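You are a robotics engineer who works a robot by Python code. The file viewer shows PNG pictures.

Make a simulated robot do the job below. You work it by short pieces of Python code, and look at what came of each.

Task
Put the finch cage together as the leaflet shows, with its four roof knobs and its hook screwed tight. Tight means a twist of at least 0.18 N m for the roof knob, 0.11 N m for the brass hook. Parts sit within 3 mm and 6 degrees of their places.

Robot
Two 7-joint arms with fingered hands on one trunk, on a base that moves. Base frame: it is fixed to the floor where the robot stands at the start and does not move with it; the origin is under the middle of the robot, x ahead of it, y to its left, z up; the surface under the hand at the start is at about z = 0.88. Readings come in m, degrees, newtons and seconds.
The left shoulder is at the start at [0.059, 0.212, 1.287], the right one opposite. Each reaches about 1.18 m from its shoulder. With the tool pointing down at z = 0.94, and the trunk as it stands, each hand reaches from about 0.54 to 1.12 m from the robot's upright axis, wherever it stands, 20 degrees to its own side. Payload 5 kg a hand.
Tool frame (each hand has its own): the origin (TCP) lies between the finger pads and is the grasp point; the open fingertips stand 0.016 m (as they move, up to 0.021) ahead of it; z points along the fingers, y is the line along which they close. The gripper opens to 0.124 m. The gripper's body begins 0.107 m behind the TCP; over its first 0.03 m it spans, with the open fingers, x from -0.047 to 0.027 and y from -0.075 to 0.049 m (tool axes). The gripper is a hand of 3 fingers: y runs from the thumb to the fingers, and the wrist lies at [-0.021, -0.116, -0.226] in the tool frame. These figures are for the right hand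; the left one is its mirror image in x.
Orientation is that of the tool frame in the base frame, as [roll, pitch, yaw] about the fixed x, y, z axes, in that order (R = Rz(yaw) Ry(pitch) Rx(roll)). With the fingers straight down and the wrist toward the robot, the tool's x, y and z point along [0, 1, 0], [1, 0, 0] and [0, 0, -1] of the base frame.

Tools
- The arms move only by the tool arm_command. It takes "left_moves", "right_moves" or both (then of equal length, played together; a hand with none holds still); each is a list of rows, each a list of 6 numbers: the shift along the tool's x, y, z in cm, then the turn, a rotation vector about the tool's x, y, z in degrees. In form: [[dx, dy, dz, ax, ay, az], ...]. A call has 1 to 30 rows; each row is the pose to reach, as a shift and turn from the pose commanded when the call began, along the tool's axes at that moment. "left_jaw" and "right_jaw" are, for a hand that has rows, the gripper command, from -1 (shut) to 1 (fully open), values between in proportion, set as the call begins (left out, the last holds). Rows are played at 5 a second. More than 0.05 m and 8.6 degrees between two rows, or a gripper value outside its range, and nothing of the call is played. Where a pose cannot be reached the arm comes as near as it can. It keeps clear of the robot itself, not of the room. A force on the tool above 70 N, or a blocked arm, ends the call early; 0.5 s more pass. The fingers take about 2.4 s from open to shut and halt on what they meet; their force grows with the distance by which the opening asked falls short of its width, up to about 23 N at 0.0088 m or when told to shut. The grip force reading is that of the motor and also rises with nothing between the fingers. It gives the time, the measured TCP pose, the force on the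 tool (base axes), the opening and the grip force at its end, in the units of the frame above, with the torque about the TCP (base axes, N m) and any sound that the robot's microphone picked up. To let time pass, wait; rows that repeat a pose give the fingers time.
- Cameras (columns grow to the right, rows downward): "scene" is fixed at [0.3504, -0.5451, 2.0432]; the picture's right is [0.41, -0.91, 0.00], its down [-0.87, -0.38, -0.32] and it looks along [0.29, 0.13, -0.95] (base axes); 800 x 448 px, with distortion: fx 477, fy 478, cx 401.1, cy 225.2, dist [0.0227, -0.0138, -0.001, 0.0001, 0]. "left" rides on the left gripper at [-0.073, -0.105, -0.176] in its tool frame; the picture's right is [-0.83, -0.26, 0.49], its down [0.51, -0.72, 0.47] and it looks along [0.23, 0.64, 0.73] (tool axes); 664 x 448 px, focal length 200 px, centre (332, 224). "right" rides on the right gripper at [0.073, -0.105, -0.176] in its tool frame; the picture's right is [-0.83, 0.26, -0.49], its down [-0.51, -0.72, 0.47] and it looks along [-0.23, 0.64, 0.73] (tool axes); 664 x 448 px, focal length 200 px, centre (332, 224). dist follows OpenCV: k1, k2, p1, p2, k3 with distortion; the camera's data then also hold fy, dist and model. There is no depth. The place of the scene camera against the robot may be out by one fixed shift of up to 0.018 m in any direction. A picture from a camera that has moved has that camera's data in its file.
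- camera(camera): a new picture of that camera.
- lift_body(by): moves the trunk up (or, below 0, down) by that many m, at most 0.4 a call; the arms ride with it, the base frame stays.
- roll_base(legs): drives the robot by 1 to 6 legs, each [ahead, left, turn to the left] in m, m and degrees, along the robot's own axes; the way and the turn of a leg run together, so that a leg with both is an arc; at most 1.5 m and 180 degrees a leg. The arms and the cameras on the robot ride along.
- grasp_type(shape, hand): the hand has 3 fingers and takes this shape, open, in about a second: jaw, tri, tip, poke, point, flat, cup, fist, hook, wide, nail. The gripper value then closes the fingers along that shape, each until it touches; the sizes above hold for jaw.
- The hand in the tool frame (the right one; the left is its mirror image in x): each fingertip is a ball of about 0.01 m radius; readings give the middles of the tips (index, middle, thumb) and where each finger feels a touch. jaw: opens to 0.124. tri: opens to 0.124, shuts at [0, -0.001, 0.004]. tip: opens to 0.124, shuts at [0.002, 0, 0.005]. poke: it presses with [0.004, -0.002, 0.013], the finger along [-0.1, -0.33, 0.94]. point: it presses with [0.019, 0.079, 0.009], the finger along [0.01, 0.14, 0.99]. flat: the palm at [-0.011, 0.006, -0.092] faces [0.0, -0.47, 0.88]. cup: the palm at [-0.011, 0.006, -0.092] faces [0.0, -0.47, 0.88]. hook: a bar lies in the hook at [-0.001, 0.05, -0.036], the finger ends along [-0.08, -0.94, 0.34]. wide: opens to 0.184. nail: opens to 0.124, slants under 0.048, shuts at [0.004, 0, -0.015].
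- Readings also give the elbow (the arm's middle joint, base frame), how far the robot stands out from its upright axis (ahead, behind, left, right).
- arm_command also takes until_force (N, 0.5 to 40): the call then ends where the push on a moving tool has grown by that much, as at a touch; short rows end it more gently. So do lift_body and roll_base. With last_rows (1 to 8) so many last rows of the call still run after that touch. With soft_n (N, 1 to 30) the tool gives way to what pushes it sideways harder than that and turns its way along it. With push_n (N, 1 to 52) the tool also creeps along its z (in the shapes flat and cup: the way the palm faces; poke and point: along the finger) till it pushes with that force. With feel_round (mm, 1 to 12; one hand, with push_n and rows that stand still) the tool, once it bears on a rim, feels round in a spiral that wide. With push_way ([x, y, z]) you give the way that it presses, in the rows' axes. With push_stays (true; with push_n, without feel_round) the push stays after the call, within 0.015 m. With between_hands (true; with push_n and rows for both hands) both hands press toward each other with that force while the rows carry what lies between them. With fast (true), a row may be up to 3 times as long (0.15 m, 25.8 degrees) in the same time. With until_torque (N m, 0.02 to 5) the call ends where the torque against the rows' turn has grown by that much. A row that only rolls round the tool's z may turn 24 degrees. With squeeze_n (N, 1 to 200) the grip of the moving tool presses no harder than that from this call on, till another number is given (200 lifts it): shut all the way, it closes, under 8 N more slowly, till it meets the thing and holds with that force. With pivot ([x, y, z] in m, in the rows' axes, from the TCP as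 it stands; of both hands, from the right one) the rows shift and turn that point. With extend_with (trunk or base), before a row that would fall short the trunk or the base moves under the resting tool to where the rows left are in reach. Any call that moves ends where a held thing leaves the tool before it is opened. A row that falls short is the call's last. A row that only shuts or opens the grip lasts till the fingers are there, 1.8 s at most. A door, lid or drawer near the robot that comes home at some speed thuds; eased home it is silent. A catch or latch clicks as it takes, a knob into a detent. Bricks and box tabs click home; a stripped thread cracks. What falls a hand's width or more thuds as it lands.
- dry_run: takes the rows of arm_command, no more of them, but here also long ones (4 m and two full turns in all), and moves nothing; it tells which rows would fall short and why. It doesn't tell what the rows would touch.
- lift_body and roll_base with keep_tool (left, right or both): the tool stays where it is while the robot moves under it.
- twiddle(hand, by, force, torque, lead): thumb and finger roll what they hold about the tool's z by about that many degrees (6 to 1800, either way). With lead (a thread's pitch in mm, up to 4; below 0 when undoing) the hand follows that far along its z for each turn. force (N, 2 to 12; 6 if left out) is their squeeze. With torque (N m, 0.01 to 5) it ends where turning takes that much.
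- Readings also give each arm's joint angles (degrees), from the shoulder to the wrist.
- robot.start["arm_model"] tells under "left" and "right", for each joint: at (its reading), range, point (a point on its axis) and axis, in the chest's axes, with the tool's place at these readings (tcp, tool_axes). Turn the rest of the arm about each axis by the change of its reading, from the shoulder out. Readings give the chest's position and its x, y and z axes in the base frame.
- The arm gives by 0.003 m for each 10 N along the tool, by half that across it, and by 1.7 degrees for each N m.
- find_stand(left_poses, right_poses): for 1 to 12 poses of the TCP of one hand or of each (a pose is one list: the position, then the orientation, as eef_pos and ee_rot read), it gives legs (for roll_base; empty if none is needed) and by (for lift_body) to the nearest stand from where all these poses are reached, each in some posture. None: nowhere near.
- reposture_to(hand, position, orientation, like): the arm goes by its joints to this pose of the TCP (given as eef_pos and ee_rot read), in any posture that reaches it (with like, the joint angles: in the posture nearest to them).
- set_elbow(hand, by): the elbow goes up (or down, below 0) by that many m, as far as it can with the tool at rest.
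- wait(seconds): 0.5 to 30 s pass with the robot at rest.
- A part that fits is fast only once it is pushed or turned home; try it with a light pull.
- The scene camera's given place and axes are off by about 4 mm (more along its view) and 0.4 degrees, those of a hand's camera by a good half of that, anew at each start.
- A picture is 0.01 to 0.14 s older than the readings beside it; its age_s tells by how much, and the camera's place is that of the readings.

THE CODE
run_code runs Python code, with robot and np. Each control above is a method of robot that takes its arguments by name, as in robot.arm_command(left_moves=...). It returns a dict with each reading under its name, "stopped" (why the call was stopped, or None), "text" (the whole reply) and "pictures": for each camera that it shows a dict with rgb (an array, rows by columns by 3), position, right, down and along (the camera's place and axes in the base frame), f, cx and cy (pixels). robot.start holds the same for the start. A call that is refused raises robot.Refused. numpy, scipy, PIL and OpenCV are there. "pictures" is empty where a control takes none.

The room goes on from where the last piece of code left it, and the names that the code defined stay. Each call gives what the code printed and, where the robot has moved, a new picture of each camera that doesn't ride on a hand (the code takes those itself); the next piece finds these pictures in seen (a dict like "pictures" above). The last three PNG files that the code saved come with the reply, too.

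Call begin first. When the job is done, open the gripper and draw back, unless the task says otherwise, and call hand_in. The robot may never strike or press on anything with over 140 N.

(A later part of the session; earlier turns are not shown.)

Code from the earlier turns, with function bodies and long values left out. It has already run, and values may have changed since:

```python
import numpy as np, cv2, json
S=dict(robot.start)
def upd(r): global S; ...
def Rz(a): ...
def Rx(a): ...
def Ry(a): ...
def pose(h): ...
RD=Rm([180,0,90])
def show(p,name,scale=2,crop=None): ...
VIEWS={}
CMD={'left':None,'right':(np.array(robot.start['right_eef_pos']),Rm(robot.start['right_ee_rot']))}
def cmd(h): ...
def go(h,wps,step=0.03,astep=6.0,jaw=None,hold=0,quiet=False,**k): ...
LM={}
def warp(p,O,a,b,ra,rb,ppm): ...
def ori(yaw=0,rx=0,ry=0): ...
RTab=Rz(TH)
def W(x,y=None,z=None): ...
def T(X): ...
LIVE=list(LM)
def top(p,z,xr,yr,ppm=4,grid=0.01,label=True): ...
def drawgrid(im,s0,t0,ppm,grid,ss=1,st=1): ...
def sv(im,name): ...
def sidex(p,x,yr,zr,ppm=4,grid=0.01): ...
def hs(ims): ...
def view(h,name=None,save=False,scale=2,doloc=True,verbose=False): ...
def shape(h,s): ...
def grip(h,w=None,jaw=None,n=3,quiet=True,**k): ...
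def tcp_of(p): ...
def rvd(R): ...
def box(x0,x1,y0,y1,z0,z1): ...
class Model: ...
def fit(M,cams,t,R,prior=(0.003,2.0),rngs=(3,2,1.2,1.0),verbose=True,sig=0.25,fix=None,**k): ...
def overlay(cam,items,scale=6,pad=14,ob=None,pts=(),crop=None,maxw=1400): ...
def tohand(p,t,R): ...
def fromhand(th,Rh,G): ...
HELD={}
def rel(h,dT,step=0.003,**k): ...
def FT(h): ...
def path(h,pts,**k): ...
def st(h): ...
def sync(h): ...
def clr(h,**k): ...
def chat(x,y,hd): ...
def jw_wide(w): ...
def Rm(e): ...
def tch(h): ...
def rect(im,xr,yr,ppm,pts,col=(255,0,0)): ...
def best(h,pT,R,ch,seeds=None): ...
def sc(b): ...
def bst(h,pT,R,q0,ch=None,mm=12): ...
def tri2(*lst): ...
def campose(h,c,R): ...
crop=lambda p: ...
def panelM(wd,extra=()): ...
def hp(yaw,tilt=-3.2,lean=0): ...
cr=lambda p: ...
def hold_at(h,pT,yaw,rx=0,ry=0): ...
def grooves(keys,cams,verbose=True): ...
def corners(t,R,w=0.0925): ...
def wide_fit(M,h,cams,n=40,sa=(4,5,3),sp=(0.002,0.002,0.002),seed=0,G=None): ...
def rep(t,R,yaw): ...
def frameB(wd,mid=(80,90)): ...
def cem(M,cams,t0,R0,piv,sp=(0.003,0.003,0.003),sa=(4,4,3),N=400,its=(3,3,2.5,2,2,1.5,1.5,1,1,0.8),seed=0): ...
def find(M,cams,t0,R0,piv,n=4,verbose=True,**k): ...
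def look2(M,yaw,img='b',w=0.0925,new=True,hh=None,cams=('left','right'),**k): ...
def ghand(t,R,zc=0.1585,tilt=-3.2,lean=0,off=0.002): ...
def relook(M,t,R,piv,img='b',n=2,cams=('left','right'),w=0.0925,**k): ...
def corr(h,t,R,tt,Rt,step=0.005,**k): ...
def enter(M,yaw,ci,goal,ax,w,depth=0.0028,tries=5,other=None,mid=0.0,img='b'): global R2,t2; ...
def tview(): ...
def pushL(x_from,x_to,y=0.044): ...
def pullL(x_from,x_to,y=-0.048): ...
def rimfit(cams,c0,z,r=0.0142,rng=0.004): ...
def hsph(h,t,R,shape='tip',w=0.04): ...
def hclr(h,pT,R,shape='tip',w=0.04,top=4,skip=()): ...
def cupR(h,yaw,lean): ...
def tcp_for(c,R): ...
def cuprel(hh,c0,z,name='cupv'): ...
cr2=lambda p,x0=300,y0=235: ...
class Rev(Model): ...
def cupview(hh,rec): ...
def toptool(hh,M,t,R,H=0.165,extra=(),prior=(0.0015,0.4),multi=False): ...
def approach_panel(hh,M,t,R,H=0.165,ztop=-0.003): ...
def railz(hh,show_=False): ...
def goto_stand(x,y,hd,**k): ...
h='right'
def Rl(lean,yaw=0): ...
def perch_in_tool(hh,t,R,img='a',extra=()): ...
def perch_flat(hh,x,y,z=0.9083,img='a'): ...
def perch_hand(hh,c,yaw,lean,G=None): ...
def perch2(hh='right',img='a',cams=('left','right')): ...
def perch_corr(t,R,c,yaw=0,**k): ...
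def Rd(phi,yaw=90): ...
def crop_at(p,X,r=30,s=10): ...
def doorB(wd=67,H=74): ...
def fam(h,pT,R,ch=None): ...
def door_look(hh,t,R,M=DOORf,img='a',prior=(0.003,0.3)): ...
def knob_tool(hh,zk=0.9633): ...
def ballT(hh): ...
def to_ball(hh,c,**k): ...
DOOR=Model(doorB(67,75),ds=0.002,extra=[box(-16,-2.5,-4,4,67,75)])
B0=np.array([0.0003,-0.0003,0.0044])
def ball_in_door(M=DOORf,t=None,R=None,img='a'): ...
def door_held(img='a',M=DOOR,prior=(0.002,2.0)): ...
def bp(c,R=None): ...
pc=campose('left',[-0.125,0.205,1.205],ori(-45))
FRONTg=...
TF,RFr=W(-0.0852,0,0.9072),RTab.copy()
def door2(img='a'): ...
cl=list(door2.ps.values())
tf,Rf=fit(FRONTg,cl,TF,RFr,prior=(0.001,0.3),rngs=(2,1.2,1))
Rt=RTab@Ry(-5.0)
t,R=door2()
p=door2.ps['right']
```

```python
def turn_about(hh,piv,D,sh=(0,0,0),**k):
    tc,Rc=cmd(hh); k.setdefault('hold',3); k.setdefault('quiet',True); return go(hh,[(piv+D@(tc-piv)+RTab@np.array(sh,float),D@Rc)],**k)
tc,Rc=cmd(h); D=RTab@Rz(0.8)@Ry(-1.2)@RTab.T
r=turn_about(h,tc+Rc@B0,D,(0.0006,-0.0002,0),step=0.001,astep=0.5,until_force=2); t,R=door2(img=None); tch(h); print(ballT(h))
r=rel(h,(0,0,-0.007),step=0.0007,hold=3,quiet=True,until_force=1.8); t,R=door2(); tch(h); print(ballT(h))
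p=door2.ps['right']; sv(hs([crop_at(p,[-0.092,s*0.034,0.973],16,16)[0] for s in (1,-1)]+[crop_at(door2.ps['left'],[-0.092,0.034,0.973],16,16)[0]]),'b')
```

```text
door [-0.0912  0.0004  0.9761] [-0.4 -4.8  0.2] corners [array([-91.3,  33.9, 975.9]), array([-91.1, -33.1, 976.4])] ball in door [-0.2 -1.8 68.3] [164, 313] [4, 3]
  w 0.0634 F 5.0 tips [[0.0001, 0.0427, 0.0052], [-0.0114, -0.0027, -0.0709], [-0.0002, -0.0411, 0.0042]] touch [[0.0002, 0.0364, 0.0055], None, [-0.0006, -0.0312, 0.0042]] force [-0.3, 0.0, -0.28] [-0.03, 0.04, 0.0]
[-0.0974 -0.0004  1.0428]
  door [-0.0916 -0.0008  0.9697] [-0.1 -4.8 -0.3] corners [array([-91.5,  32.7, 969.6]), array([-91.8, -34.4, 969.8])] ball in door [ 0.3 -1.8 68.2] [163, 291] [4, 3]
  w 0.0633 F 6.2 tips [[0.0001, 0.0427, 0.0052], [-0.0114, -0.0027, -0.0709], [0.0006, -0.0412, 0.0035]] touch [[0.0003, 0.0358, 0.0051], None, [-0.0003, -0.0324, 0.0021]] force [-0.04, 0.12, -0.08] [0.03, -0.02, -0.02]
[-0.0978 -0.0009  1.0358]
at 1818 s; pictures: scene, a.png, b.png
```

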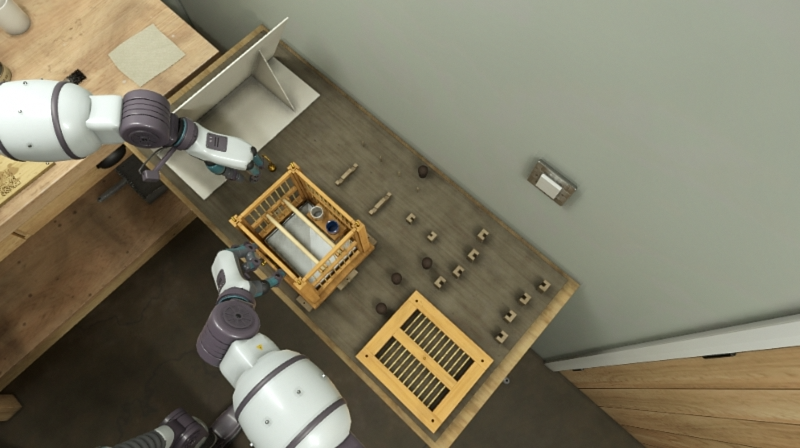

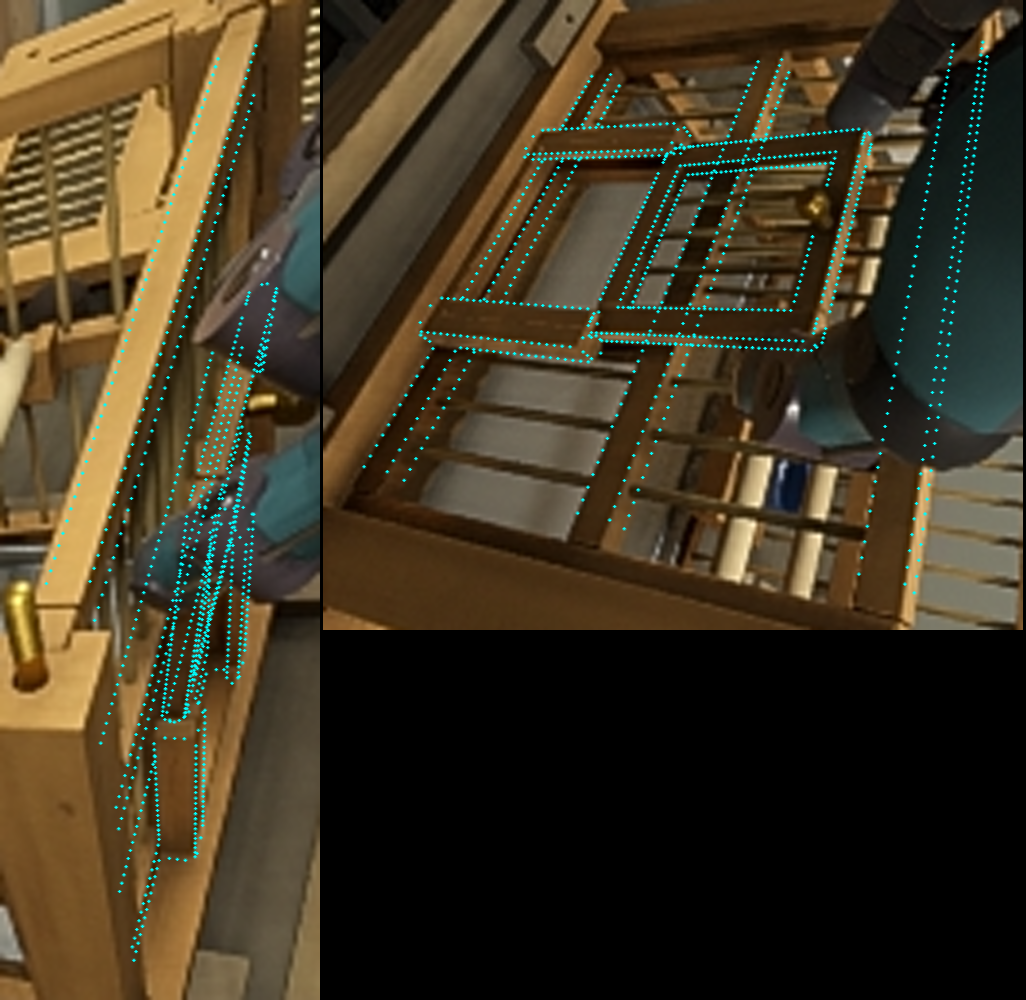

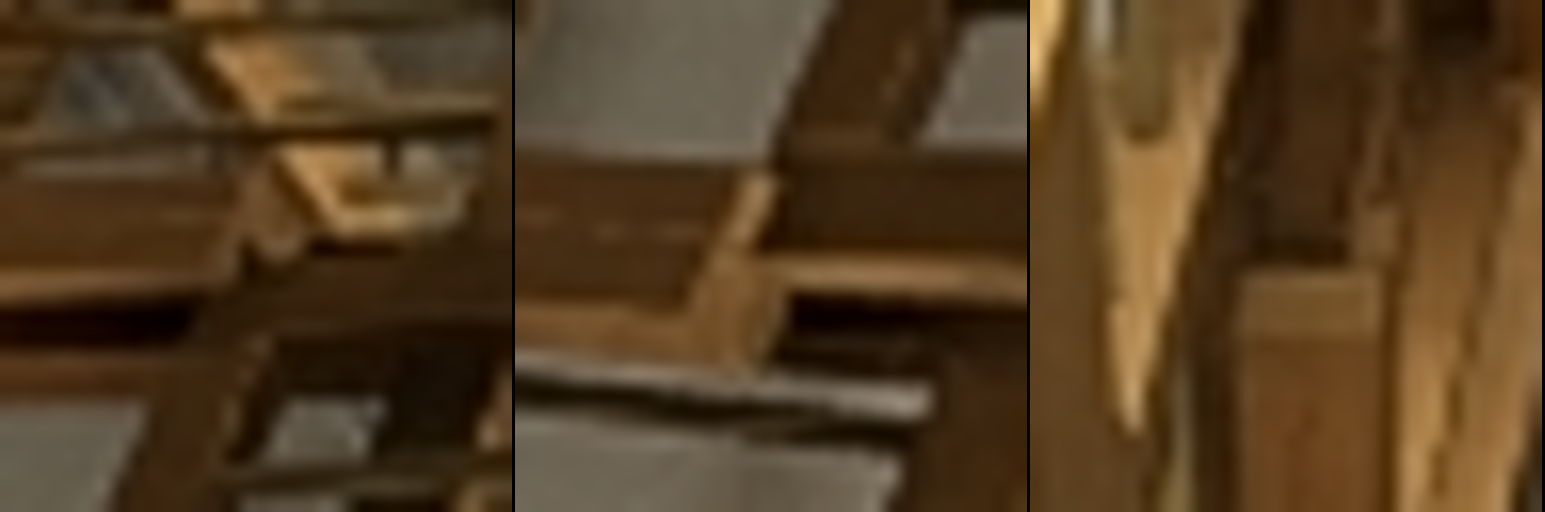

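```python
D=RTab@Ry(1.1)@RTab.T
r=turn_about(h,W(-0.0917,0,0.971),D,(0,0.0003,-0.006),step=0.0007,astep=0.5,until_force=2); t,R=door2(img=None); tch(h); print(ballT(h))
for i in range(3):
    if r['stopped']: break
    r=rel(h,(0.0002,0,-0.005),step=0.0007,hold=3,quiet=True,until_force=1.8); t,R=door2(); tch(h); print(ballT(h))
    f=S.get('right_mean force')
    if f is not None and np.linalg.norm(f)>1.5: break
```

```text
door [-0.0911 -0.0007  0.9638] [-0. -4. -0.] corners [array([-91.1,  32.8, 963.7]), array([-91.1, -34.2, 963.8])] ball in door [ 0.3 -1.9 68.3] [164, 259] [4, 4]
  w 0.0633 F 6.3 tips [[0.0001, 0.0427, 0.0052], [-0.0114, -0.0027, -0.0709], [0.0006, -0.0412, 0.0035]] touch [[0.0001, 0.0359, 0.005], None, [-0.0006, -0.0319, 0.0033]] force [0.05, -0.14, -0.27] [-0.01, 0.01, 0.0]
[-0.0956 -0.0029  1.0305]
  door [-0.0911 -0.0007  0.9586] [-0.2 -4.1 -0.2] corners [array([-91. ,  32.8, 958.4]), array([-91.2, -34.2, 958.7])] ball in door [ 0.1 -2.  68.3] [140, 278] [4, 4]
  w 0.0633 F 6.3 tips [[0.0001, 0.0427, 0.0052], [-0.0114, -0.0027, -0.0709], [0.0006, -0.0412, 0.0035]] touch [[0.0, 0.0362, 0.0049], None, [0.0008, -0.0314, 0.0026]] force [0.21, 0.27, 0.18] [0.01, 0.03, 0.0]
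[-0.097  -0.0026  1.026 ]
  door [-0.0911 -0.      0.9542] [-0.5 -4.5 -0.3] corners [array([-90.9,  33.5, 953.9]), array([-91.3, -33.5, 954.5])] ball in door [ 0.  -1.8 68. ] [141, 270] [4, 3]
  w 0.0633 F 5.7 tips [[0.0001, 0.0427, 0.0052], [-0.0114, -0.0027, -0.0709], [0.0006, -0.0412, 0.0035]] touch [[0.0002, 0.0343, 0.0046], None, [-0.0008, -0.0337, 0.0037]] force [-0.24, -0.66, 0.96] [-0.04, -0.01, 0.04]
[-0.096  -0.0015  1.021 ]
t=1827.1 stop=stopped in row 5 (right hand): the force on the tool changed by as much as was asked; the commanded pose now lies on the row's line, as far along as the tool got pos=[0.4546, -0.169, 1.0227] rot=[178.5, 37.8, 160.3] F=[0.1, -0.5, 2.2] T=[0.0, 0.04, 0.03] w=0.0634 gf=6.4
   > right_touch: [[0.0004, 0.0354, 0.005], -, [-0.0008, -0.033, 0.004]]
   > right joints allow a turn about the tool's z of: [190.0, -240.0]
   > stopped in row 5 (right hand): the force on the tool changed by as much as was asked; the commanded pose now lies on the row's line, as far along as the tool got
   err [-0.9  0.3  4.1] [-0.34 -0.36  0.37]
  door [-0.0911 -0.0003  0.9525] [-0.3 -4.4 -0.3] corners [array([-90.9,  33.2, 952.3]), array([-91.3, -33.8, 952.6])] ball in door [ 0.1 -1.7 67.8] [149, 287] [3, 4]
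  w 0.0634 F 6.4 tips [[0.0001, 0.0427, 0.0052], [-0.0114, -0.0027, -0.0709], [0.0006, -0.0412, 0.0035]] touch [[0.0004, 0.0354, 0.005], None, [-0.0008, -0.033, 0.004]] force None [0.0, 0.04, 0.03]
[-0.0968 -0.0011  1.019 ]
at 1827 s; pictures: scene, a.png
```

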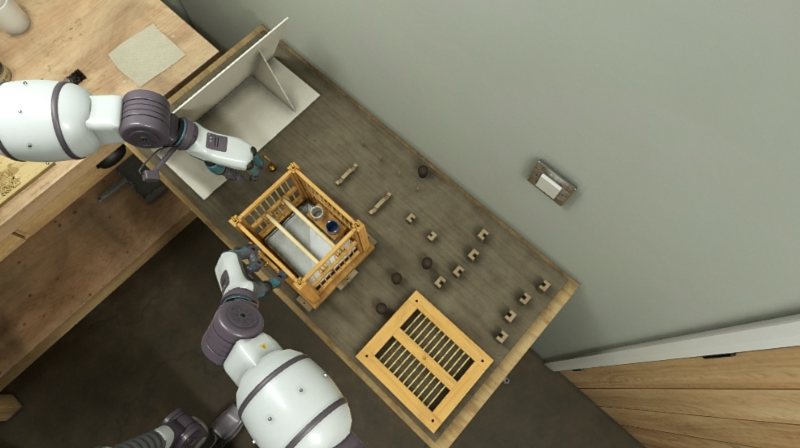

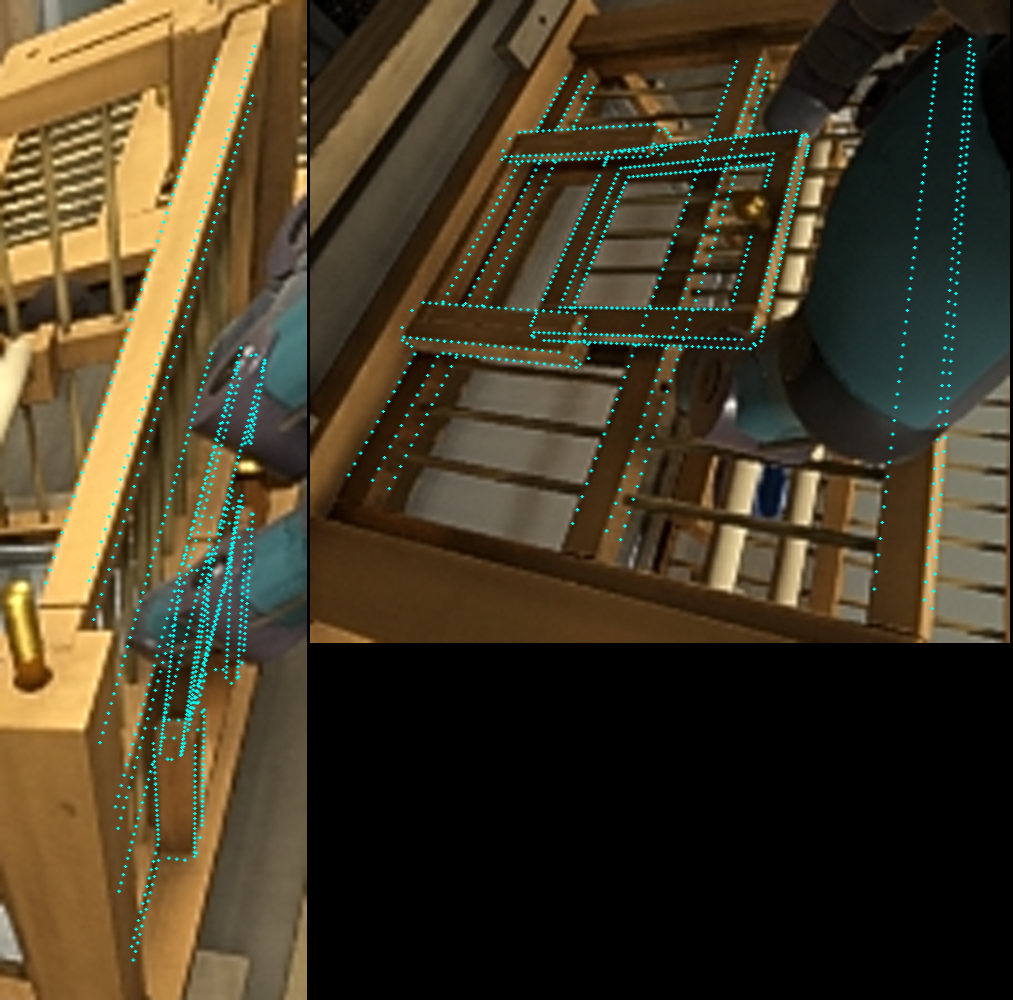

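```python
sync(h); r=grip(h,0.071,n=6); tch(h); print([l for l in r['text'].split('\n') if 'sound' in l.lower() or 'hear' in l.lower()])
r=rel(h,(-0.02,0,0.006),step=0.003,hold=2,quiet=True,until_force=3)
ps={c:view(c) for c in ('left','right')}; show(ps['right'],'a',5,crop=(190,180,400,350))
sv(sidex(ps['right'],-0.0945,(-0.06,0.06),(0.9,1.04),7,0.005),'b')
```

```text
w 0.0697 F 0.0 tips [[-0.0006, 0.0443, 0.0046], [-0.0116, -0.0042, -0.0566], [0.0004, -0.0455, 0.0036]] touch None force [0.12, -0.06, 0.32] [-0.01, 0.02, 0.02]
[]
at 1831 s; pictures: scene, a.png, b.png
```

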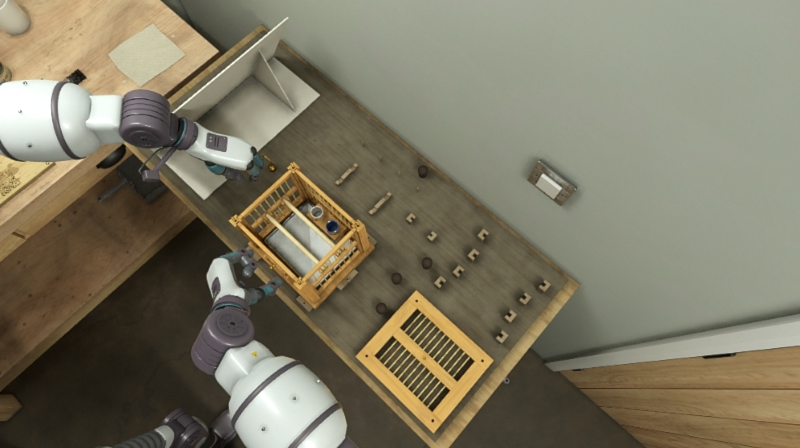

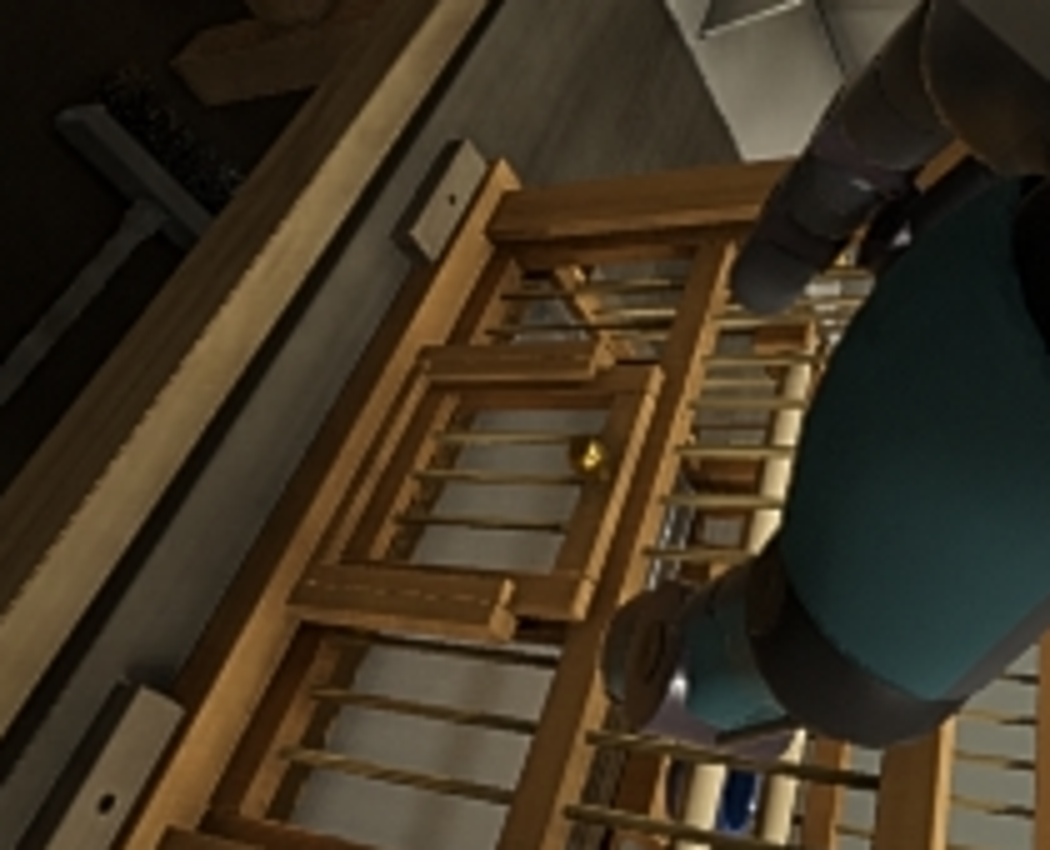

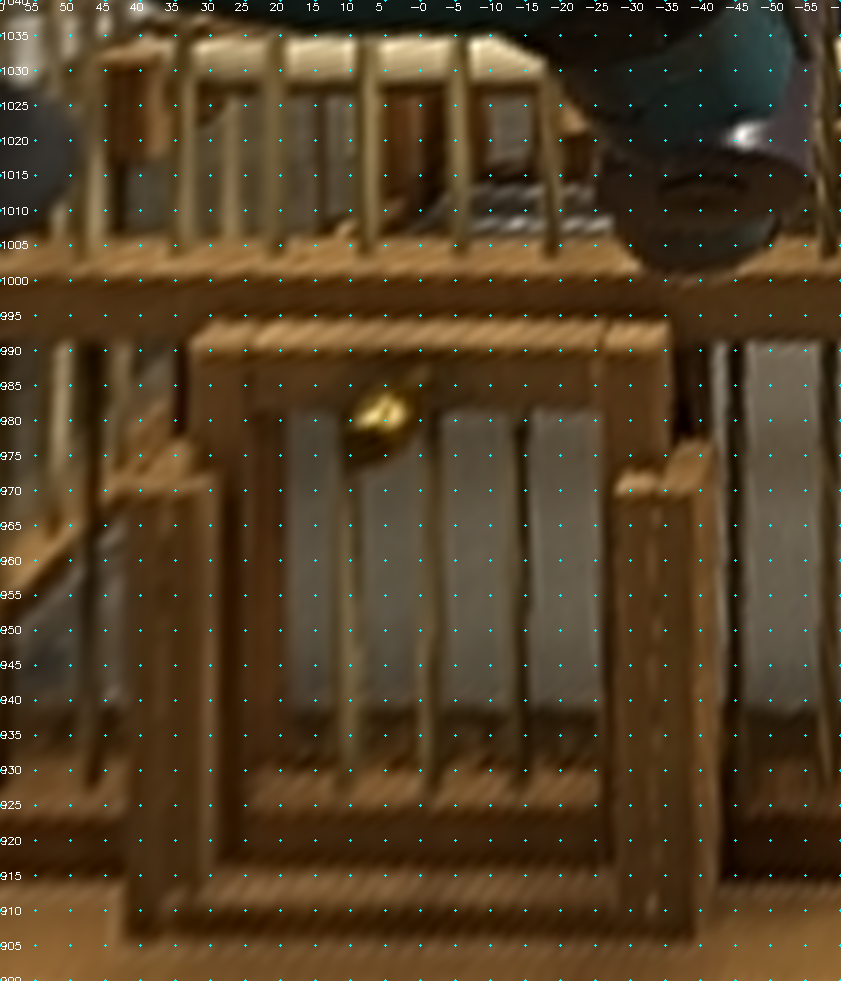

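```python
r=path(h,[([-0.14,-0.03,1.08],Rd(30,80)),([-0.12,-0.25,1.13],Rd(10,40)),([-0.02,-0.40,1.08],Rl(0,0))],step=0.025); st(h); clr(h)
r=path('left',[([0.0,0.19,1.15],ori(-45)),([-0.05,0.15,1.25],ori(-30))],step=0.025); clr('left')
a=view(h,'ro1'); print(a.get('nloc'))
print(LIVE)
sv(top(a,0.9147,(-0.13,0.11),(-0.52,-0.25),4,0.01),'a')
p=VIEWS['fr2']; sv(sidex(p,-0.024,(-0.48,-0.36),(0.895,0.93),11,0.005),'b')
```

```text
right [-0.0217 -0.4003  1.0798] elbow [-0.46 -0.73  1.32] [79.0, 69.9, -77.1, 116.2, 52.9, -65.3, 54.6] w 0.0697
  clear right [(np.float64(0.235), 'palm', 'table'), (0.252, 'cam', 'postNR'), (0.268, 'cam', 'sideR')] camself 0.143
  clear left [(0.238, 'palm', 'postNL'), (0.248, 'palm', 'leaflet'), (0.252, 'fore', 'leaflet')] camself 0.115
4
['A', 'B', 'C', 'D', 'E', 'F', 'H1', 'H2', 'H3', 'H4']
at 1839 s; pictures: scene, a.png, b.png
```

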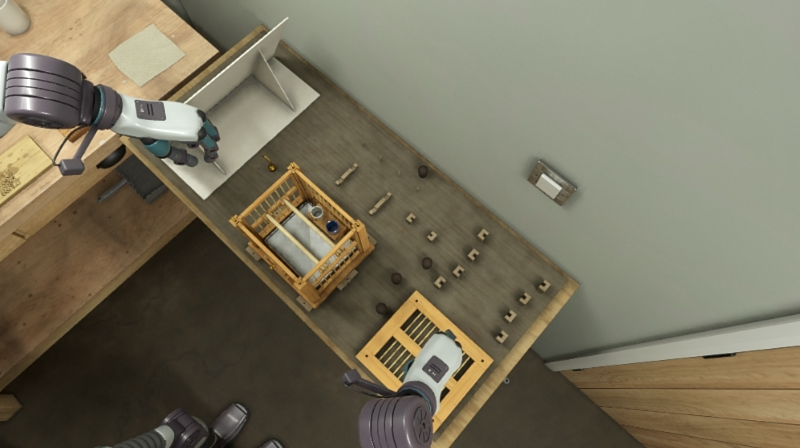

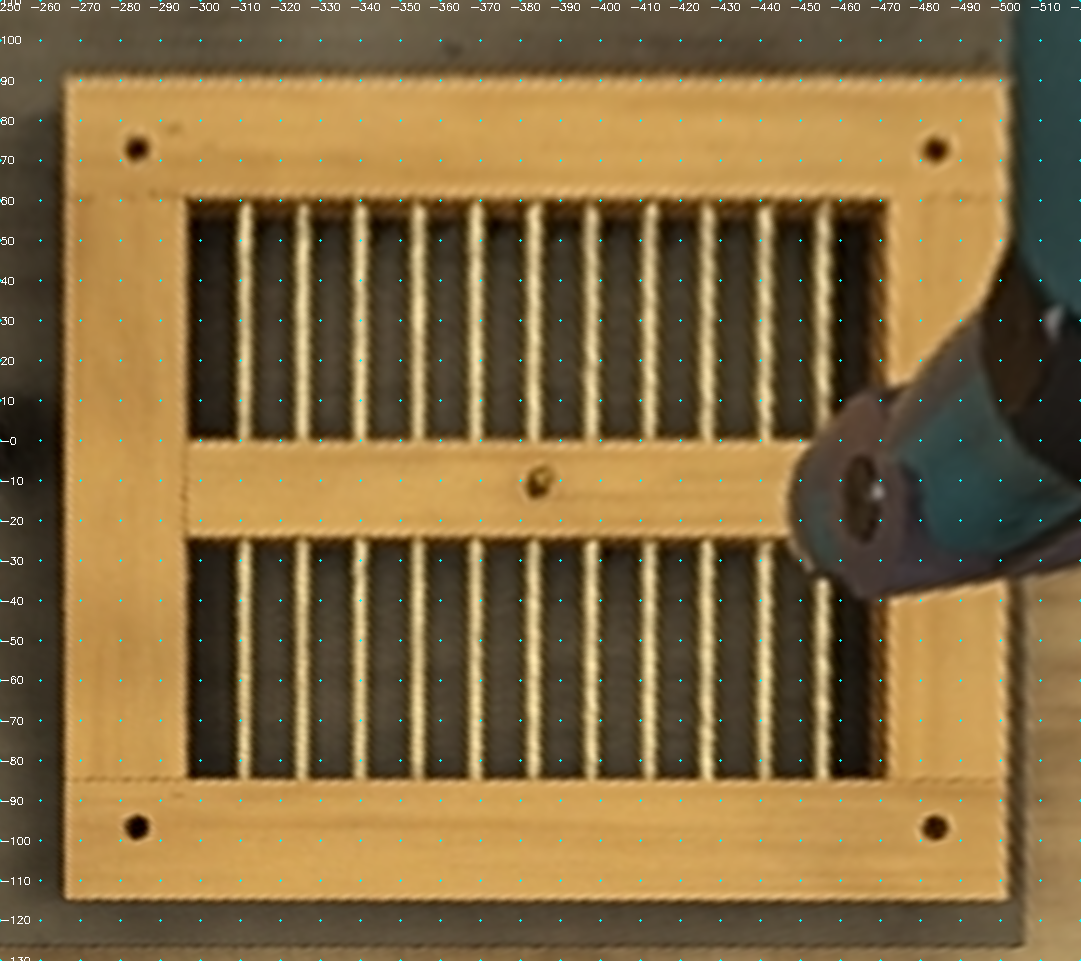

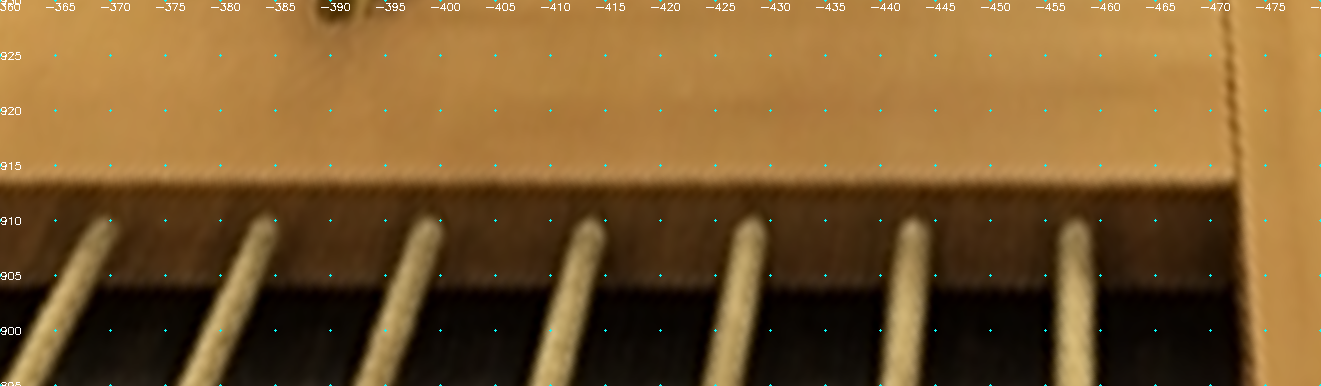

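```python
shape(h,'nail'); grip(h,0.024,n=6,squeeze_n=200); tch(h)
r=path(h,[([-0.05,-0.2,1.17],Rl(0,0)),([-0.09,-0.04,1.2],Rl(0,0))],step=0.025); clr(h)
Rv=RTab@Rx(-20)@Rz(-80)@RD; pc=campose('left',[-0.1,0.1,1.23],Rv); print(pc,RTab.T@Rv@[0.23,0.64,0.73],hclr('left',pc,Rv,'tip',0.01,top=3),fam('left',pc,Rv))
Rv=RTab@Rx(-45)@Rz(-45)@RD; pc=campose('left',[-0.1,0.1,1.23],Rv); print(pc,RTab.T@Rv@[0.23,0.64,0.73],hclr('left',pc,Rv,'tip',0.01,top=3),fam('left',pc,Rv))
Rv=RTab@Ry(-35)@Rz(-45)@RD; pc=campose('left',[-0.1,0.1,1.25],Rv); print(pc,RTab.T@Rv@[0.23,0.64,0.73],hclr('left',pc,Rv,'tip',0.01,top=3),fam('left',pc,Rv))
```

```text
w 0.0258 F 0.0 tips [[0.0045, 0.0223, -0.0149], [-0.013, -0.0045, -0.0572], [0.0031, -0.0231, -0.0159]] touch None force [-0.01, 0.11, -0.06] [0.0, -0.04, 0.03]
  clear right [(0.185, 'palm', 'postNR'), (0.202, 'palm', 'frontc'), (0.207, 'palm', 'sideR')] camself 0.151
[-0.0099 -0.0455  1.0956] [ 0.3376 -0.8044 -0.4841] [(0.0326, 'index', 'sideR'), (0.0555, 'thumb', 'sideR'), (0.0583, 'thumb', 'frontc')] [(1.01, 10, -0.018, 0.006), (1.05, 30, 0.008, 0.049), (1.2, 49, 0.043, 0.032), (1.35, 28, 0.063, 0.082), (1.44, 0, 0.071, 0.109), (1.44, 0, 0.071, 0.109), (1.44, 0, 0.071, 0.109)]
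[ 0.0259 -0.0405  1.1215] [ 0.6152 -0.7212 -0.3112] [(0.0602, 'index', 'sideR'), (0.0613, 'index', 'back'), (0.0617, 'thumb', 'sideR')] [(0.98, 29, 0.052, -0.026), (1.0, 9, 0.02, -0.006), (1.08, 46, 0.086, 0.03), (1.22, 42, 0.097, 0.014), (1.31, 4, 0.097, 0.033), (1.32, 0, 0.097, 0.035), (1.32, 0, 0.097, 0.035)]
[0.1041 0.0774 1.178 ] [ 0.9226 -0.2899 -0.2451] [(0.0621, 'thumb', 'rodFL'), (0.0827, 'index', 'rodFL'), (0.0843, 'thumb', 'FL')] [(1.0, 25, 0.007, -0.004), (1.04, 3, -0.028, 0.034), (1.15, 36, 0.086, 0.067), (1.32, 36, 0.117, 0.109), (1.45, 29, 0.133, 0.128), (1.55, 5, 0.139, 0.128)]
at 1847 s; pictures: scene
```

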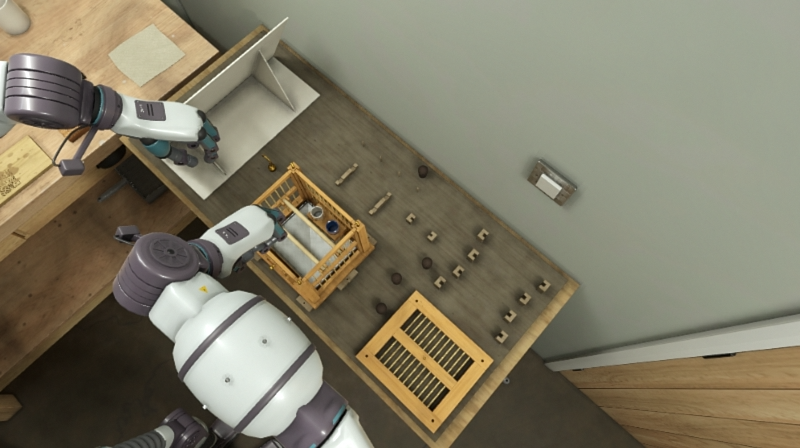

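```python
pc=campose('left',[-0.1,0.25,1.275],ori(-70))
r=path('left',[(pc+[0,0,0.08],ori(-65)),(pc,ori(-70))],step=0.025); clr('left')
r=path(h,[([-0.1,0.11,1.22],Rl(0,0))],step=0.025); clr(h)
v=view('left'); th,Rh=pose(h)
def toolplane(v,th,Rh,x=0.0,yr=(-0.06,0.06),zr=(-0.06,0.02),ppm=9):
    im=warp(v,th+Rh[:,0]*x,Rh[:,1],Rh[:,2],yr,zr,ppm).copy(); drawgrid(im,yr[0],zr[0],ppm,0.005,1,1); return im
sv(toolplane(v,th,Rh,0.004),'a'); show(v,'b',2)
```

```text
clear left [(0.091, 'wrist', 'leaflet'), (0.106, 'fore', 'leaflet'), (0.106, 'palm', 'postFL')] camself 0.041
  clear right [(0.197, 'palm', 'postNL'), (0.22, 'palm', 'sideL'), (0.221, 'palm', 'frontc')] camself 0.152
at 1852 s; pictures: scene, a.png, b.png
```

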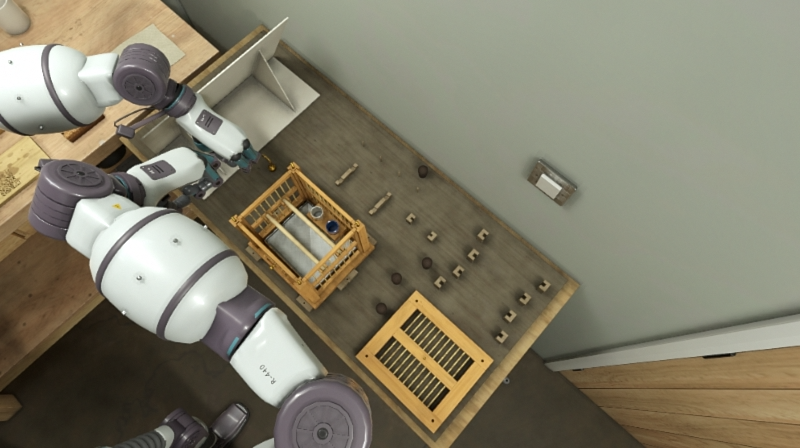

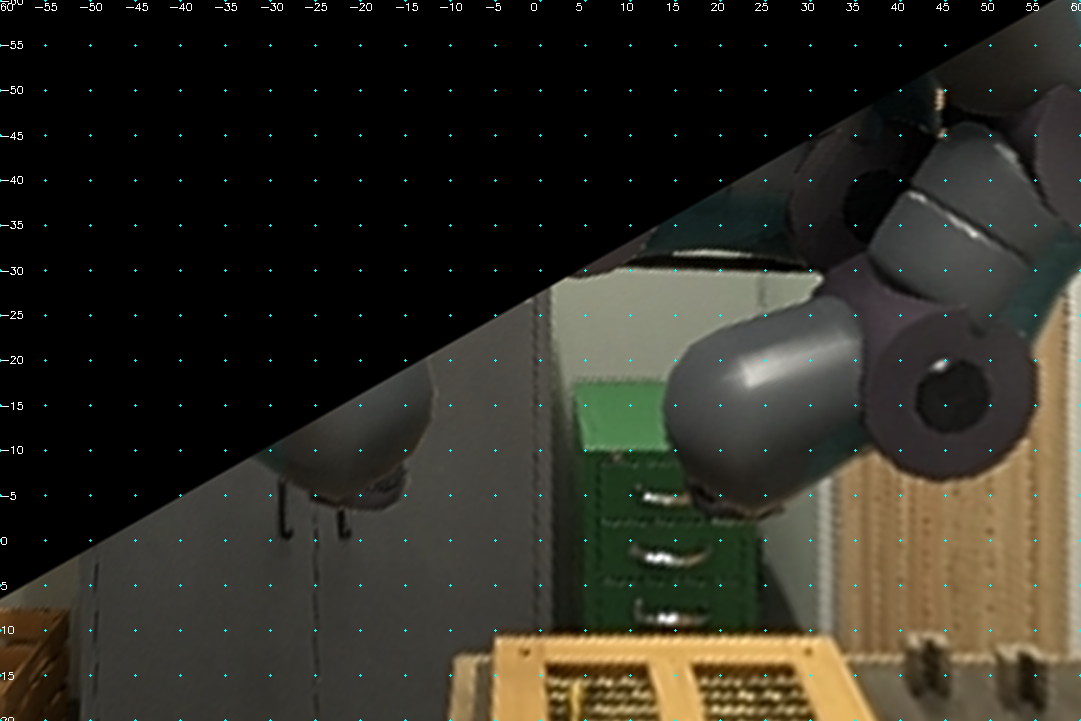

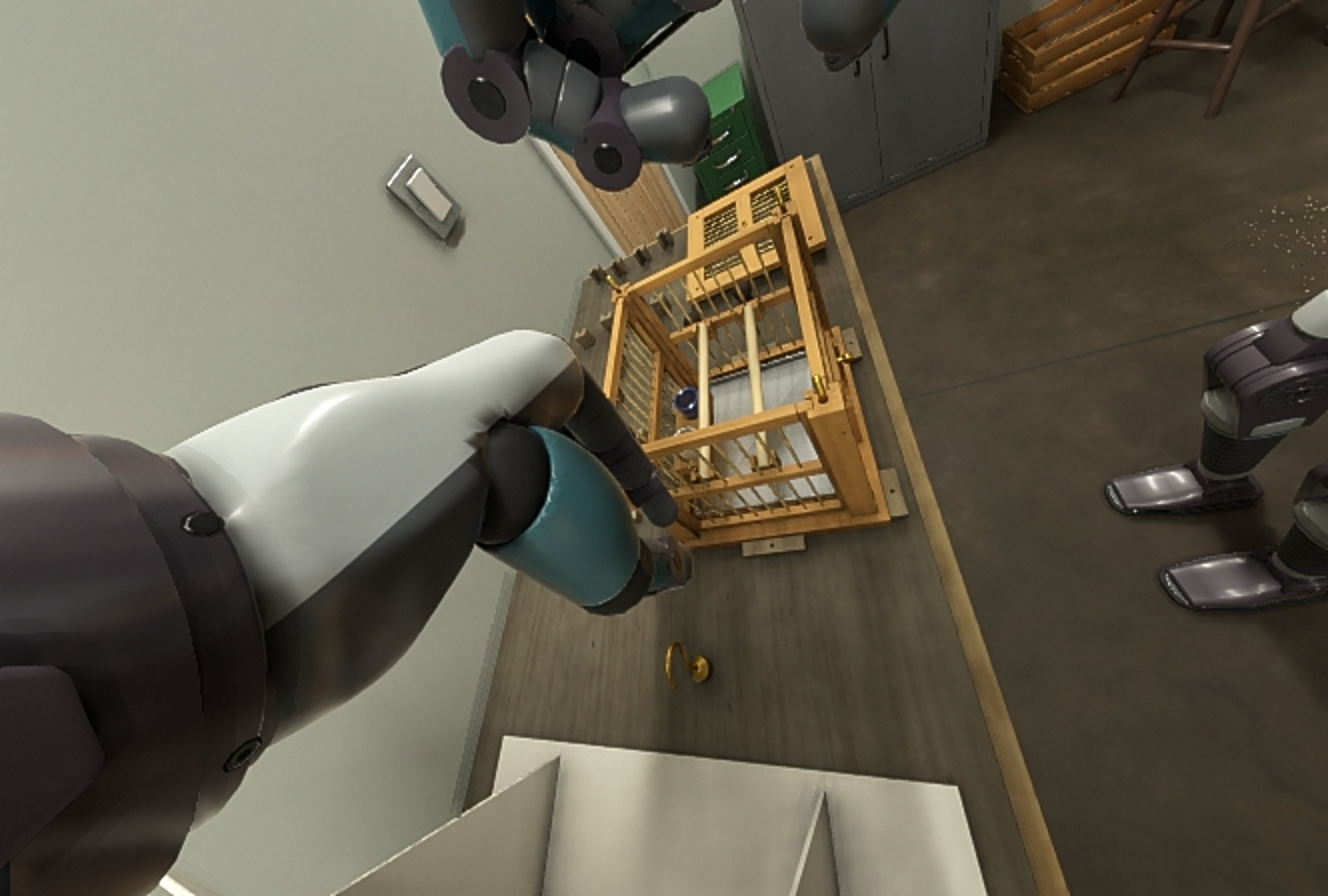

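```python
for sx in (-0.66,-0.7):
    ch=chat(sx,-0.384,0)
    for z in (0.914,1.13):
        print(sx,z,'R',fam('right',[-0.012,-0.511,z],Rl(0),ch)); print('   L',fam('left',[-0.012,-0.257,z],Rl(0),ch))
ch=chat(-0.67,0,0)
for z in (1.083,1.13):
    print(z,'R',fam('right',[0,-0.127,z],Rl(0),ch)); print('   L',fam('left',[0,0.127,z],Rl(0),ch))
```

```text
-0.66 0.914 R [(0.92, 26, 0.092, -0.081), (0.95, 27, 0.109, -0.057), (1.04, 32, 0.135, 0.034), (1.21, 32, 0.155, 0.07), (1.37, 22, 0.161, 0.07)]
   L [(0.92, 26, 0.093, -0.081), (0.95, 27, 0.109, -0.056), (1.04, 32, 0.135, 0.034), (1.21, 32, 0.156, 0.052), (1.37, 22, 0.161, 0.07)]
-0.66 1.13 R [(0.99, 0, 0.062, -0.018), (1.02, 3, 0.096, 0.017), (1.12, 12, 0.125, 0.111), (1.3, 24, 0.15, 0.286), (1.48, 24, 0.159, 0.286)]
   L [(0.99, 0, 0.063, -0.018), (1.02, 3, 0.096, 0.017), (1.12, 12, 0.125, 0.112), (1.3, 24, 0.15, 0.184), (1.48, 24, 0.159, 0.184)]
-0.7 0.914 R [(0.93, 28, 0.091, -0.071), (0.96, 29, 0.107, -0.049), (1.04, 35, 0.133, 0.038), (1.21, 38, 0.154, 0.07), (1.38, 22, 0.159, 0.07)]
   L [(0.93, 28, 0.091, -0.071), (0.96, 29, 0.107, -0.049), (1.04, 35, 0.133, 0.038), (1.21, 38, 0.154, 0.061), (1.38, 21, 0.159, 0.07)]
-0.7 1.13 R [(1.0, 4, 0.063, -0.003), (1.03, 6, 0.096, 0.029), (1.13, 15, 0.124, 0.121), (1.31, 30, 0.149, 0.286), (1.49, 28, 0.158, 0.286)]
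   L [(1.0, 4, 0.063, -0.003), (1.03, 6, 0.096, 0.029), (1.13, 15, 0.124, 0.122), (1.31, 30, 0.149, 0.184), (1.49, 28, 0.158, 0.184)]
1.083 R [(0.97, 8, 0.061, -0.032), (1.0, 9, 0.095, -0.006), (1.09, 17, 0.124, 0.081), (1.27, 28, 0.15, 0.081), (1.45, 28, 0.159, 0.081)]
   L [(0.97, 8, 0.061, -0.032), (1.0, 9, 0.095, -0.006), (1.09, 17, 0.124, 0.059), (1.27, 28, 0.15, 0.081), (1.45, 28, 0.159, 0.081)]
1.13 R [(0.99, 2, 0.063, -0.01), (1.03, 5, 0.096, 0.023), (1.12, 14, 0.124, 0.117), (1.31, 28, 0.15, 0.121), (1.49, 28, 0.159, 0.121)]
   L [(0.99, 2, 0.063, -0.01), (1.03, 4, 0.096, 0.024), (1.12, 14, 0.125, 0.063), (1.31, 28, 0.15, 0.12), (1.49, 28, 0.159, 0.121)]
at 1852 s; pictures: none, as the robot has not moved
```

```python
r=path(h,[([-0.04,-0.2,1.2],Rl(0,2))],step=0.03); shape(h,'tip'); grip(h,0.09,n=6)
r=path('left',[([0.0,0.17,1.2],ori(-60)),([-0.04,0.09,1.2],ori(2))],step=0.03); grip('left',0.09,n=6,squeeze_n=200)
r=goto_stand(-0.69,-0.384,0); st('left'); st('right'); clr('left'); clr('right'); tch('left'); tch('right')
```

```text
[[-0.021, -0.3002, 0], [0, 0, -2.08]]
roll None [-0.2294, -0.3442, -18.0] [-0.6924 -0.3838  0.    ] 0.47837892670247584 [-0.0436 -0.2244  1.2015] [-0.0531 -0.518   1.2011]
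left [-0.0436 -0.2244  1.2015] elbow [-0.36  0.19  1.42] [105.1, 51.7, -92.0, 119.8, 60.4, -78.1, 71.5] w 0.0929
right [-0.0531 -0.518   1.2011] elbow [-0.35 -0.94  1.36] [93.6, 51.1, -78.2, 121.1, 57.8, -85.1, 68.7] w 0.0892
  clear left [(0.217, 'palm', 'postNR'), (0.23, 'palm', 'postFR'), (0.23, 'palm', 'sideR')] camself 0.153
  clear right [(np.float64(0.354), 'elbow', 'table'), (np.float64(0.357), 'palm', 'table'), (np.float64(0.37), 'palm', 'wall')] camself 0.15
  w 0.0929 F 0.0 tips [[0.0, 0.0542, 0.005], [0.0131, -0.0048, -0.0557], [0.0, -0.0553, 0.0033]] touch None force None [-0.07, -0.02, 0.01]
  w 0.0892 F 0.0 tips [[-0.0002, 0.0549, 0.0048], [-0.013, -0.0045, -0.0572], [0.0012, -0.0543, 0.0038]] touch None force None [-0.01, 0.03, 0.01]
at 1868 s; pictures: scene
```

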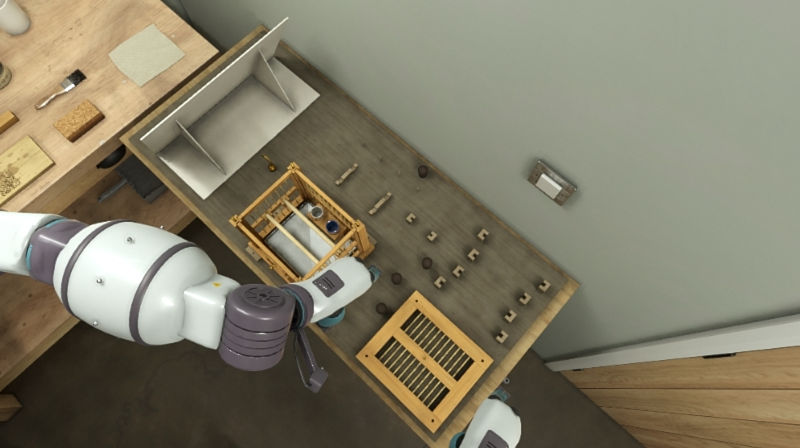

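```python
def both(wl,wr,step=0.02,astep=5,hold=2,quiet=True,**k):
    """wl, wr: (position in base frame, R) goals, played together"""
    sl,sr=cmd('left'),cmd('right'); n=1
    for s_,w in ((sl,wl),(sr,wr)):
        n=max(n,int(np.ceil(np.linalg.norm(w[0]-s_[0])/step-1e-6)),int(np.ceil(np.linalg.norm(rvd(s_[1].T@w[1]))/astep-1e-6)))
    out={}
    for nm,s_,w in (('left',sl,wl),('right',sr,wr)):
        d=s_[1].T@(w[0]-s_[0])*100; rv=rvd(s_[1].T@w[1]); rows=[[float(x) for x in np.r_[d,rv]*(i/n)] for i in range(1,n+1)]; out[nm+'_moves']=rows+[rows[-1]]*hold
    r=upd(robot.arm_command(**out,**k)); CMD['left'],CMD['right']=wl,wr
    if r['stopped'] or 'push_n' in k: CMD['left']=CMD['right']=None
    if r['stopped'] or not quiet: print(r['stopped'])
    return r
R0_=Rl(0)
r=both((W(-0.012,-0.248,0.96),R0_),(W(-0.012,-0.52,0.96),R0_),step=0.02,until_force=4); st('left'); st('right'); clr('left'); clr('right')
ROOF=Model([box(-103,-73,-118,118,-10,0),box(73,103,-118,118,-10,0),box(-73,73,88,118,-10,0),box(-73,73,-118,-88,-10,0),box(-12,12,-88,88,-10,0)],ds=0.005)
ps={c:view(c) for c in ('left','right')}; print([p.get('nloc') for p in ps.values()])
tR,RR_=fit(ROOF,list(ps.values()),W(-0.012,-0.384,0.9147),RTab); print(T(tR),rvd(RTab.T@RR_))
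sv(hs([overlay(c,[(ROOF,tR,RR_)],pad=15,ob=o,maxw=700) for c,o in zip(ps.values(),fit.ob)]),'a'); show(ps['left'],'b',2)
print([T(LM[k]) for k in LIVE])
```

```text
left [-0.0124 -0.25    0.9599] elbow [-0.33  0.15  1.31] [87.0, 45.1, -100.5, 109.9, 38.4, -65.2, 80.1] w 0.0929
right [-0.011  -0.5195  0.9593] elbow [-0.35 -0.92  1.25] [76.7, 47.4, -87.6, 110.2, 36.4, -69.0, 73.0] w 0.0892
  clear left [(0.084, 'wrist', 'postNR'), (0.093, 'fore', 'postNR'), (0.094, 'fore1', 'postNR')] camself 0.158
  clear right [(np.float64(0.115), 'palm', 'table'), (np.float64(0.176), 'wrist', 'table'), (np.float64(0.196), 'cam', 'table')] camself 0.155
[3, 2]
  fit n [454, 453] med 0.15 d [ 0.2  0.  -0.5] [-0.04  0.   -0.05] sd [0.02 0.05 0.04] [0.04 0.03 0.02]
[-0.0118 -0.384   0.9142] [-0.0442  0.0012 -0.0526]
[array([0.1102, 0.0902, 0.9032]), array([ 0.1102, -0.0902,  0.9033]), array([-0.    , -0.1252,  0.9033]), array([-0.1102, -0.0903,  0.9033]), array([-0.1102,  0.0902,  0.9035]), array([-0.    ,  0.1252,  0.9031]), array([ 0.0728, -0.2843,  0.9145]), array([ 0.073 , -0.4847,  0.9137]), array([-0.0968, -0.2842,  0.9149]), array([-0.0968, -0.4835,  0.915 ])]
at 1879 s; pictures: scene, a.png, b.png
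```

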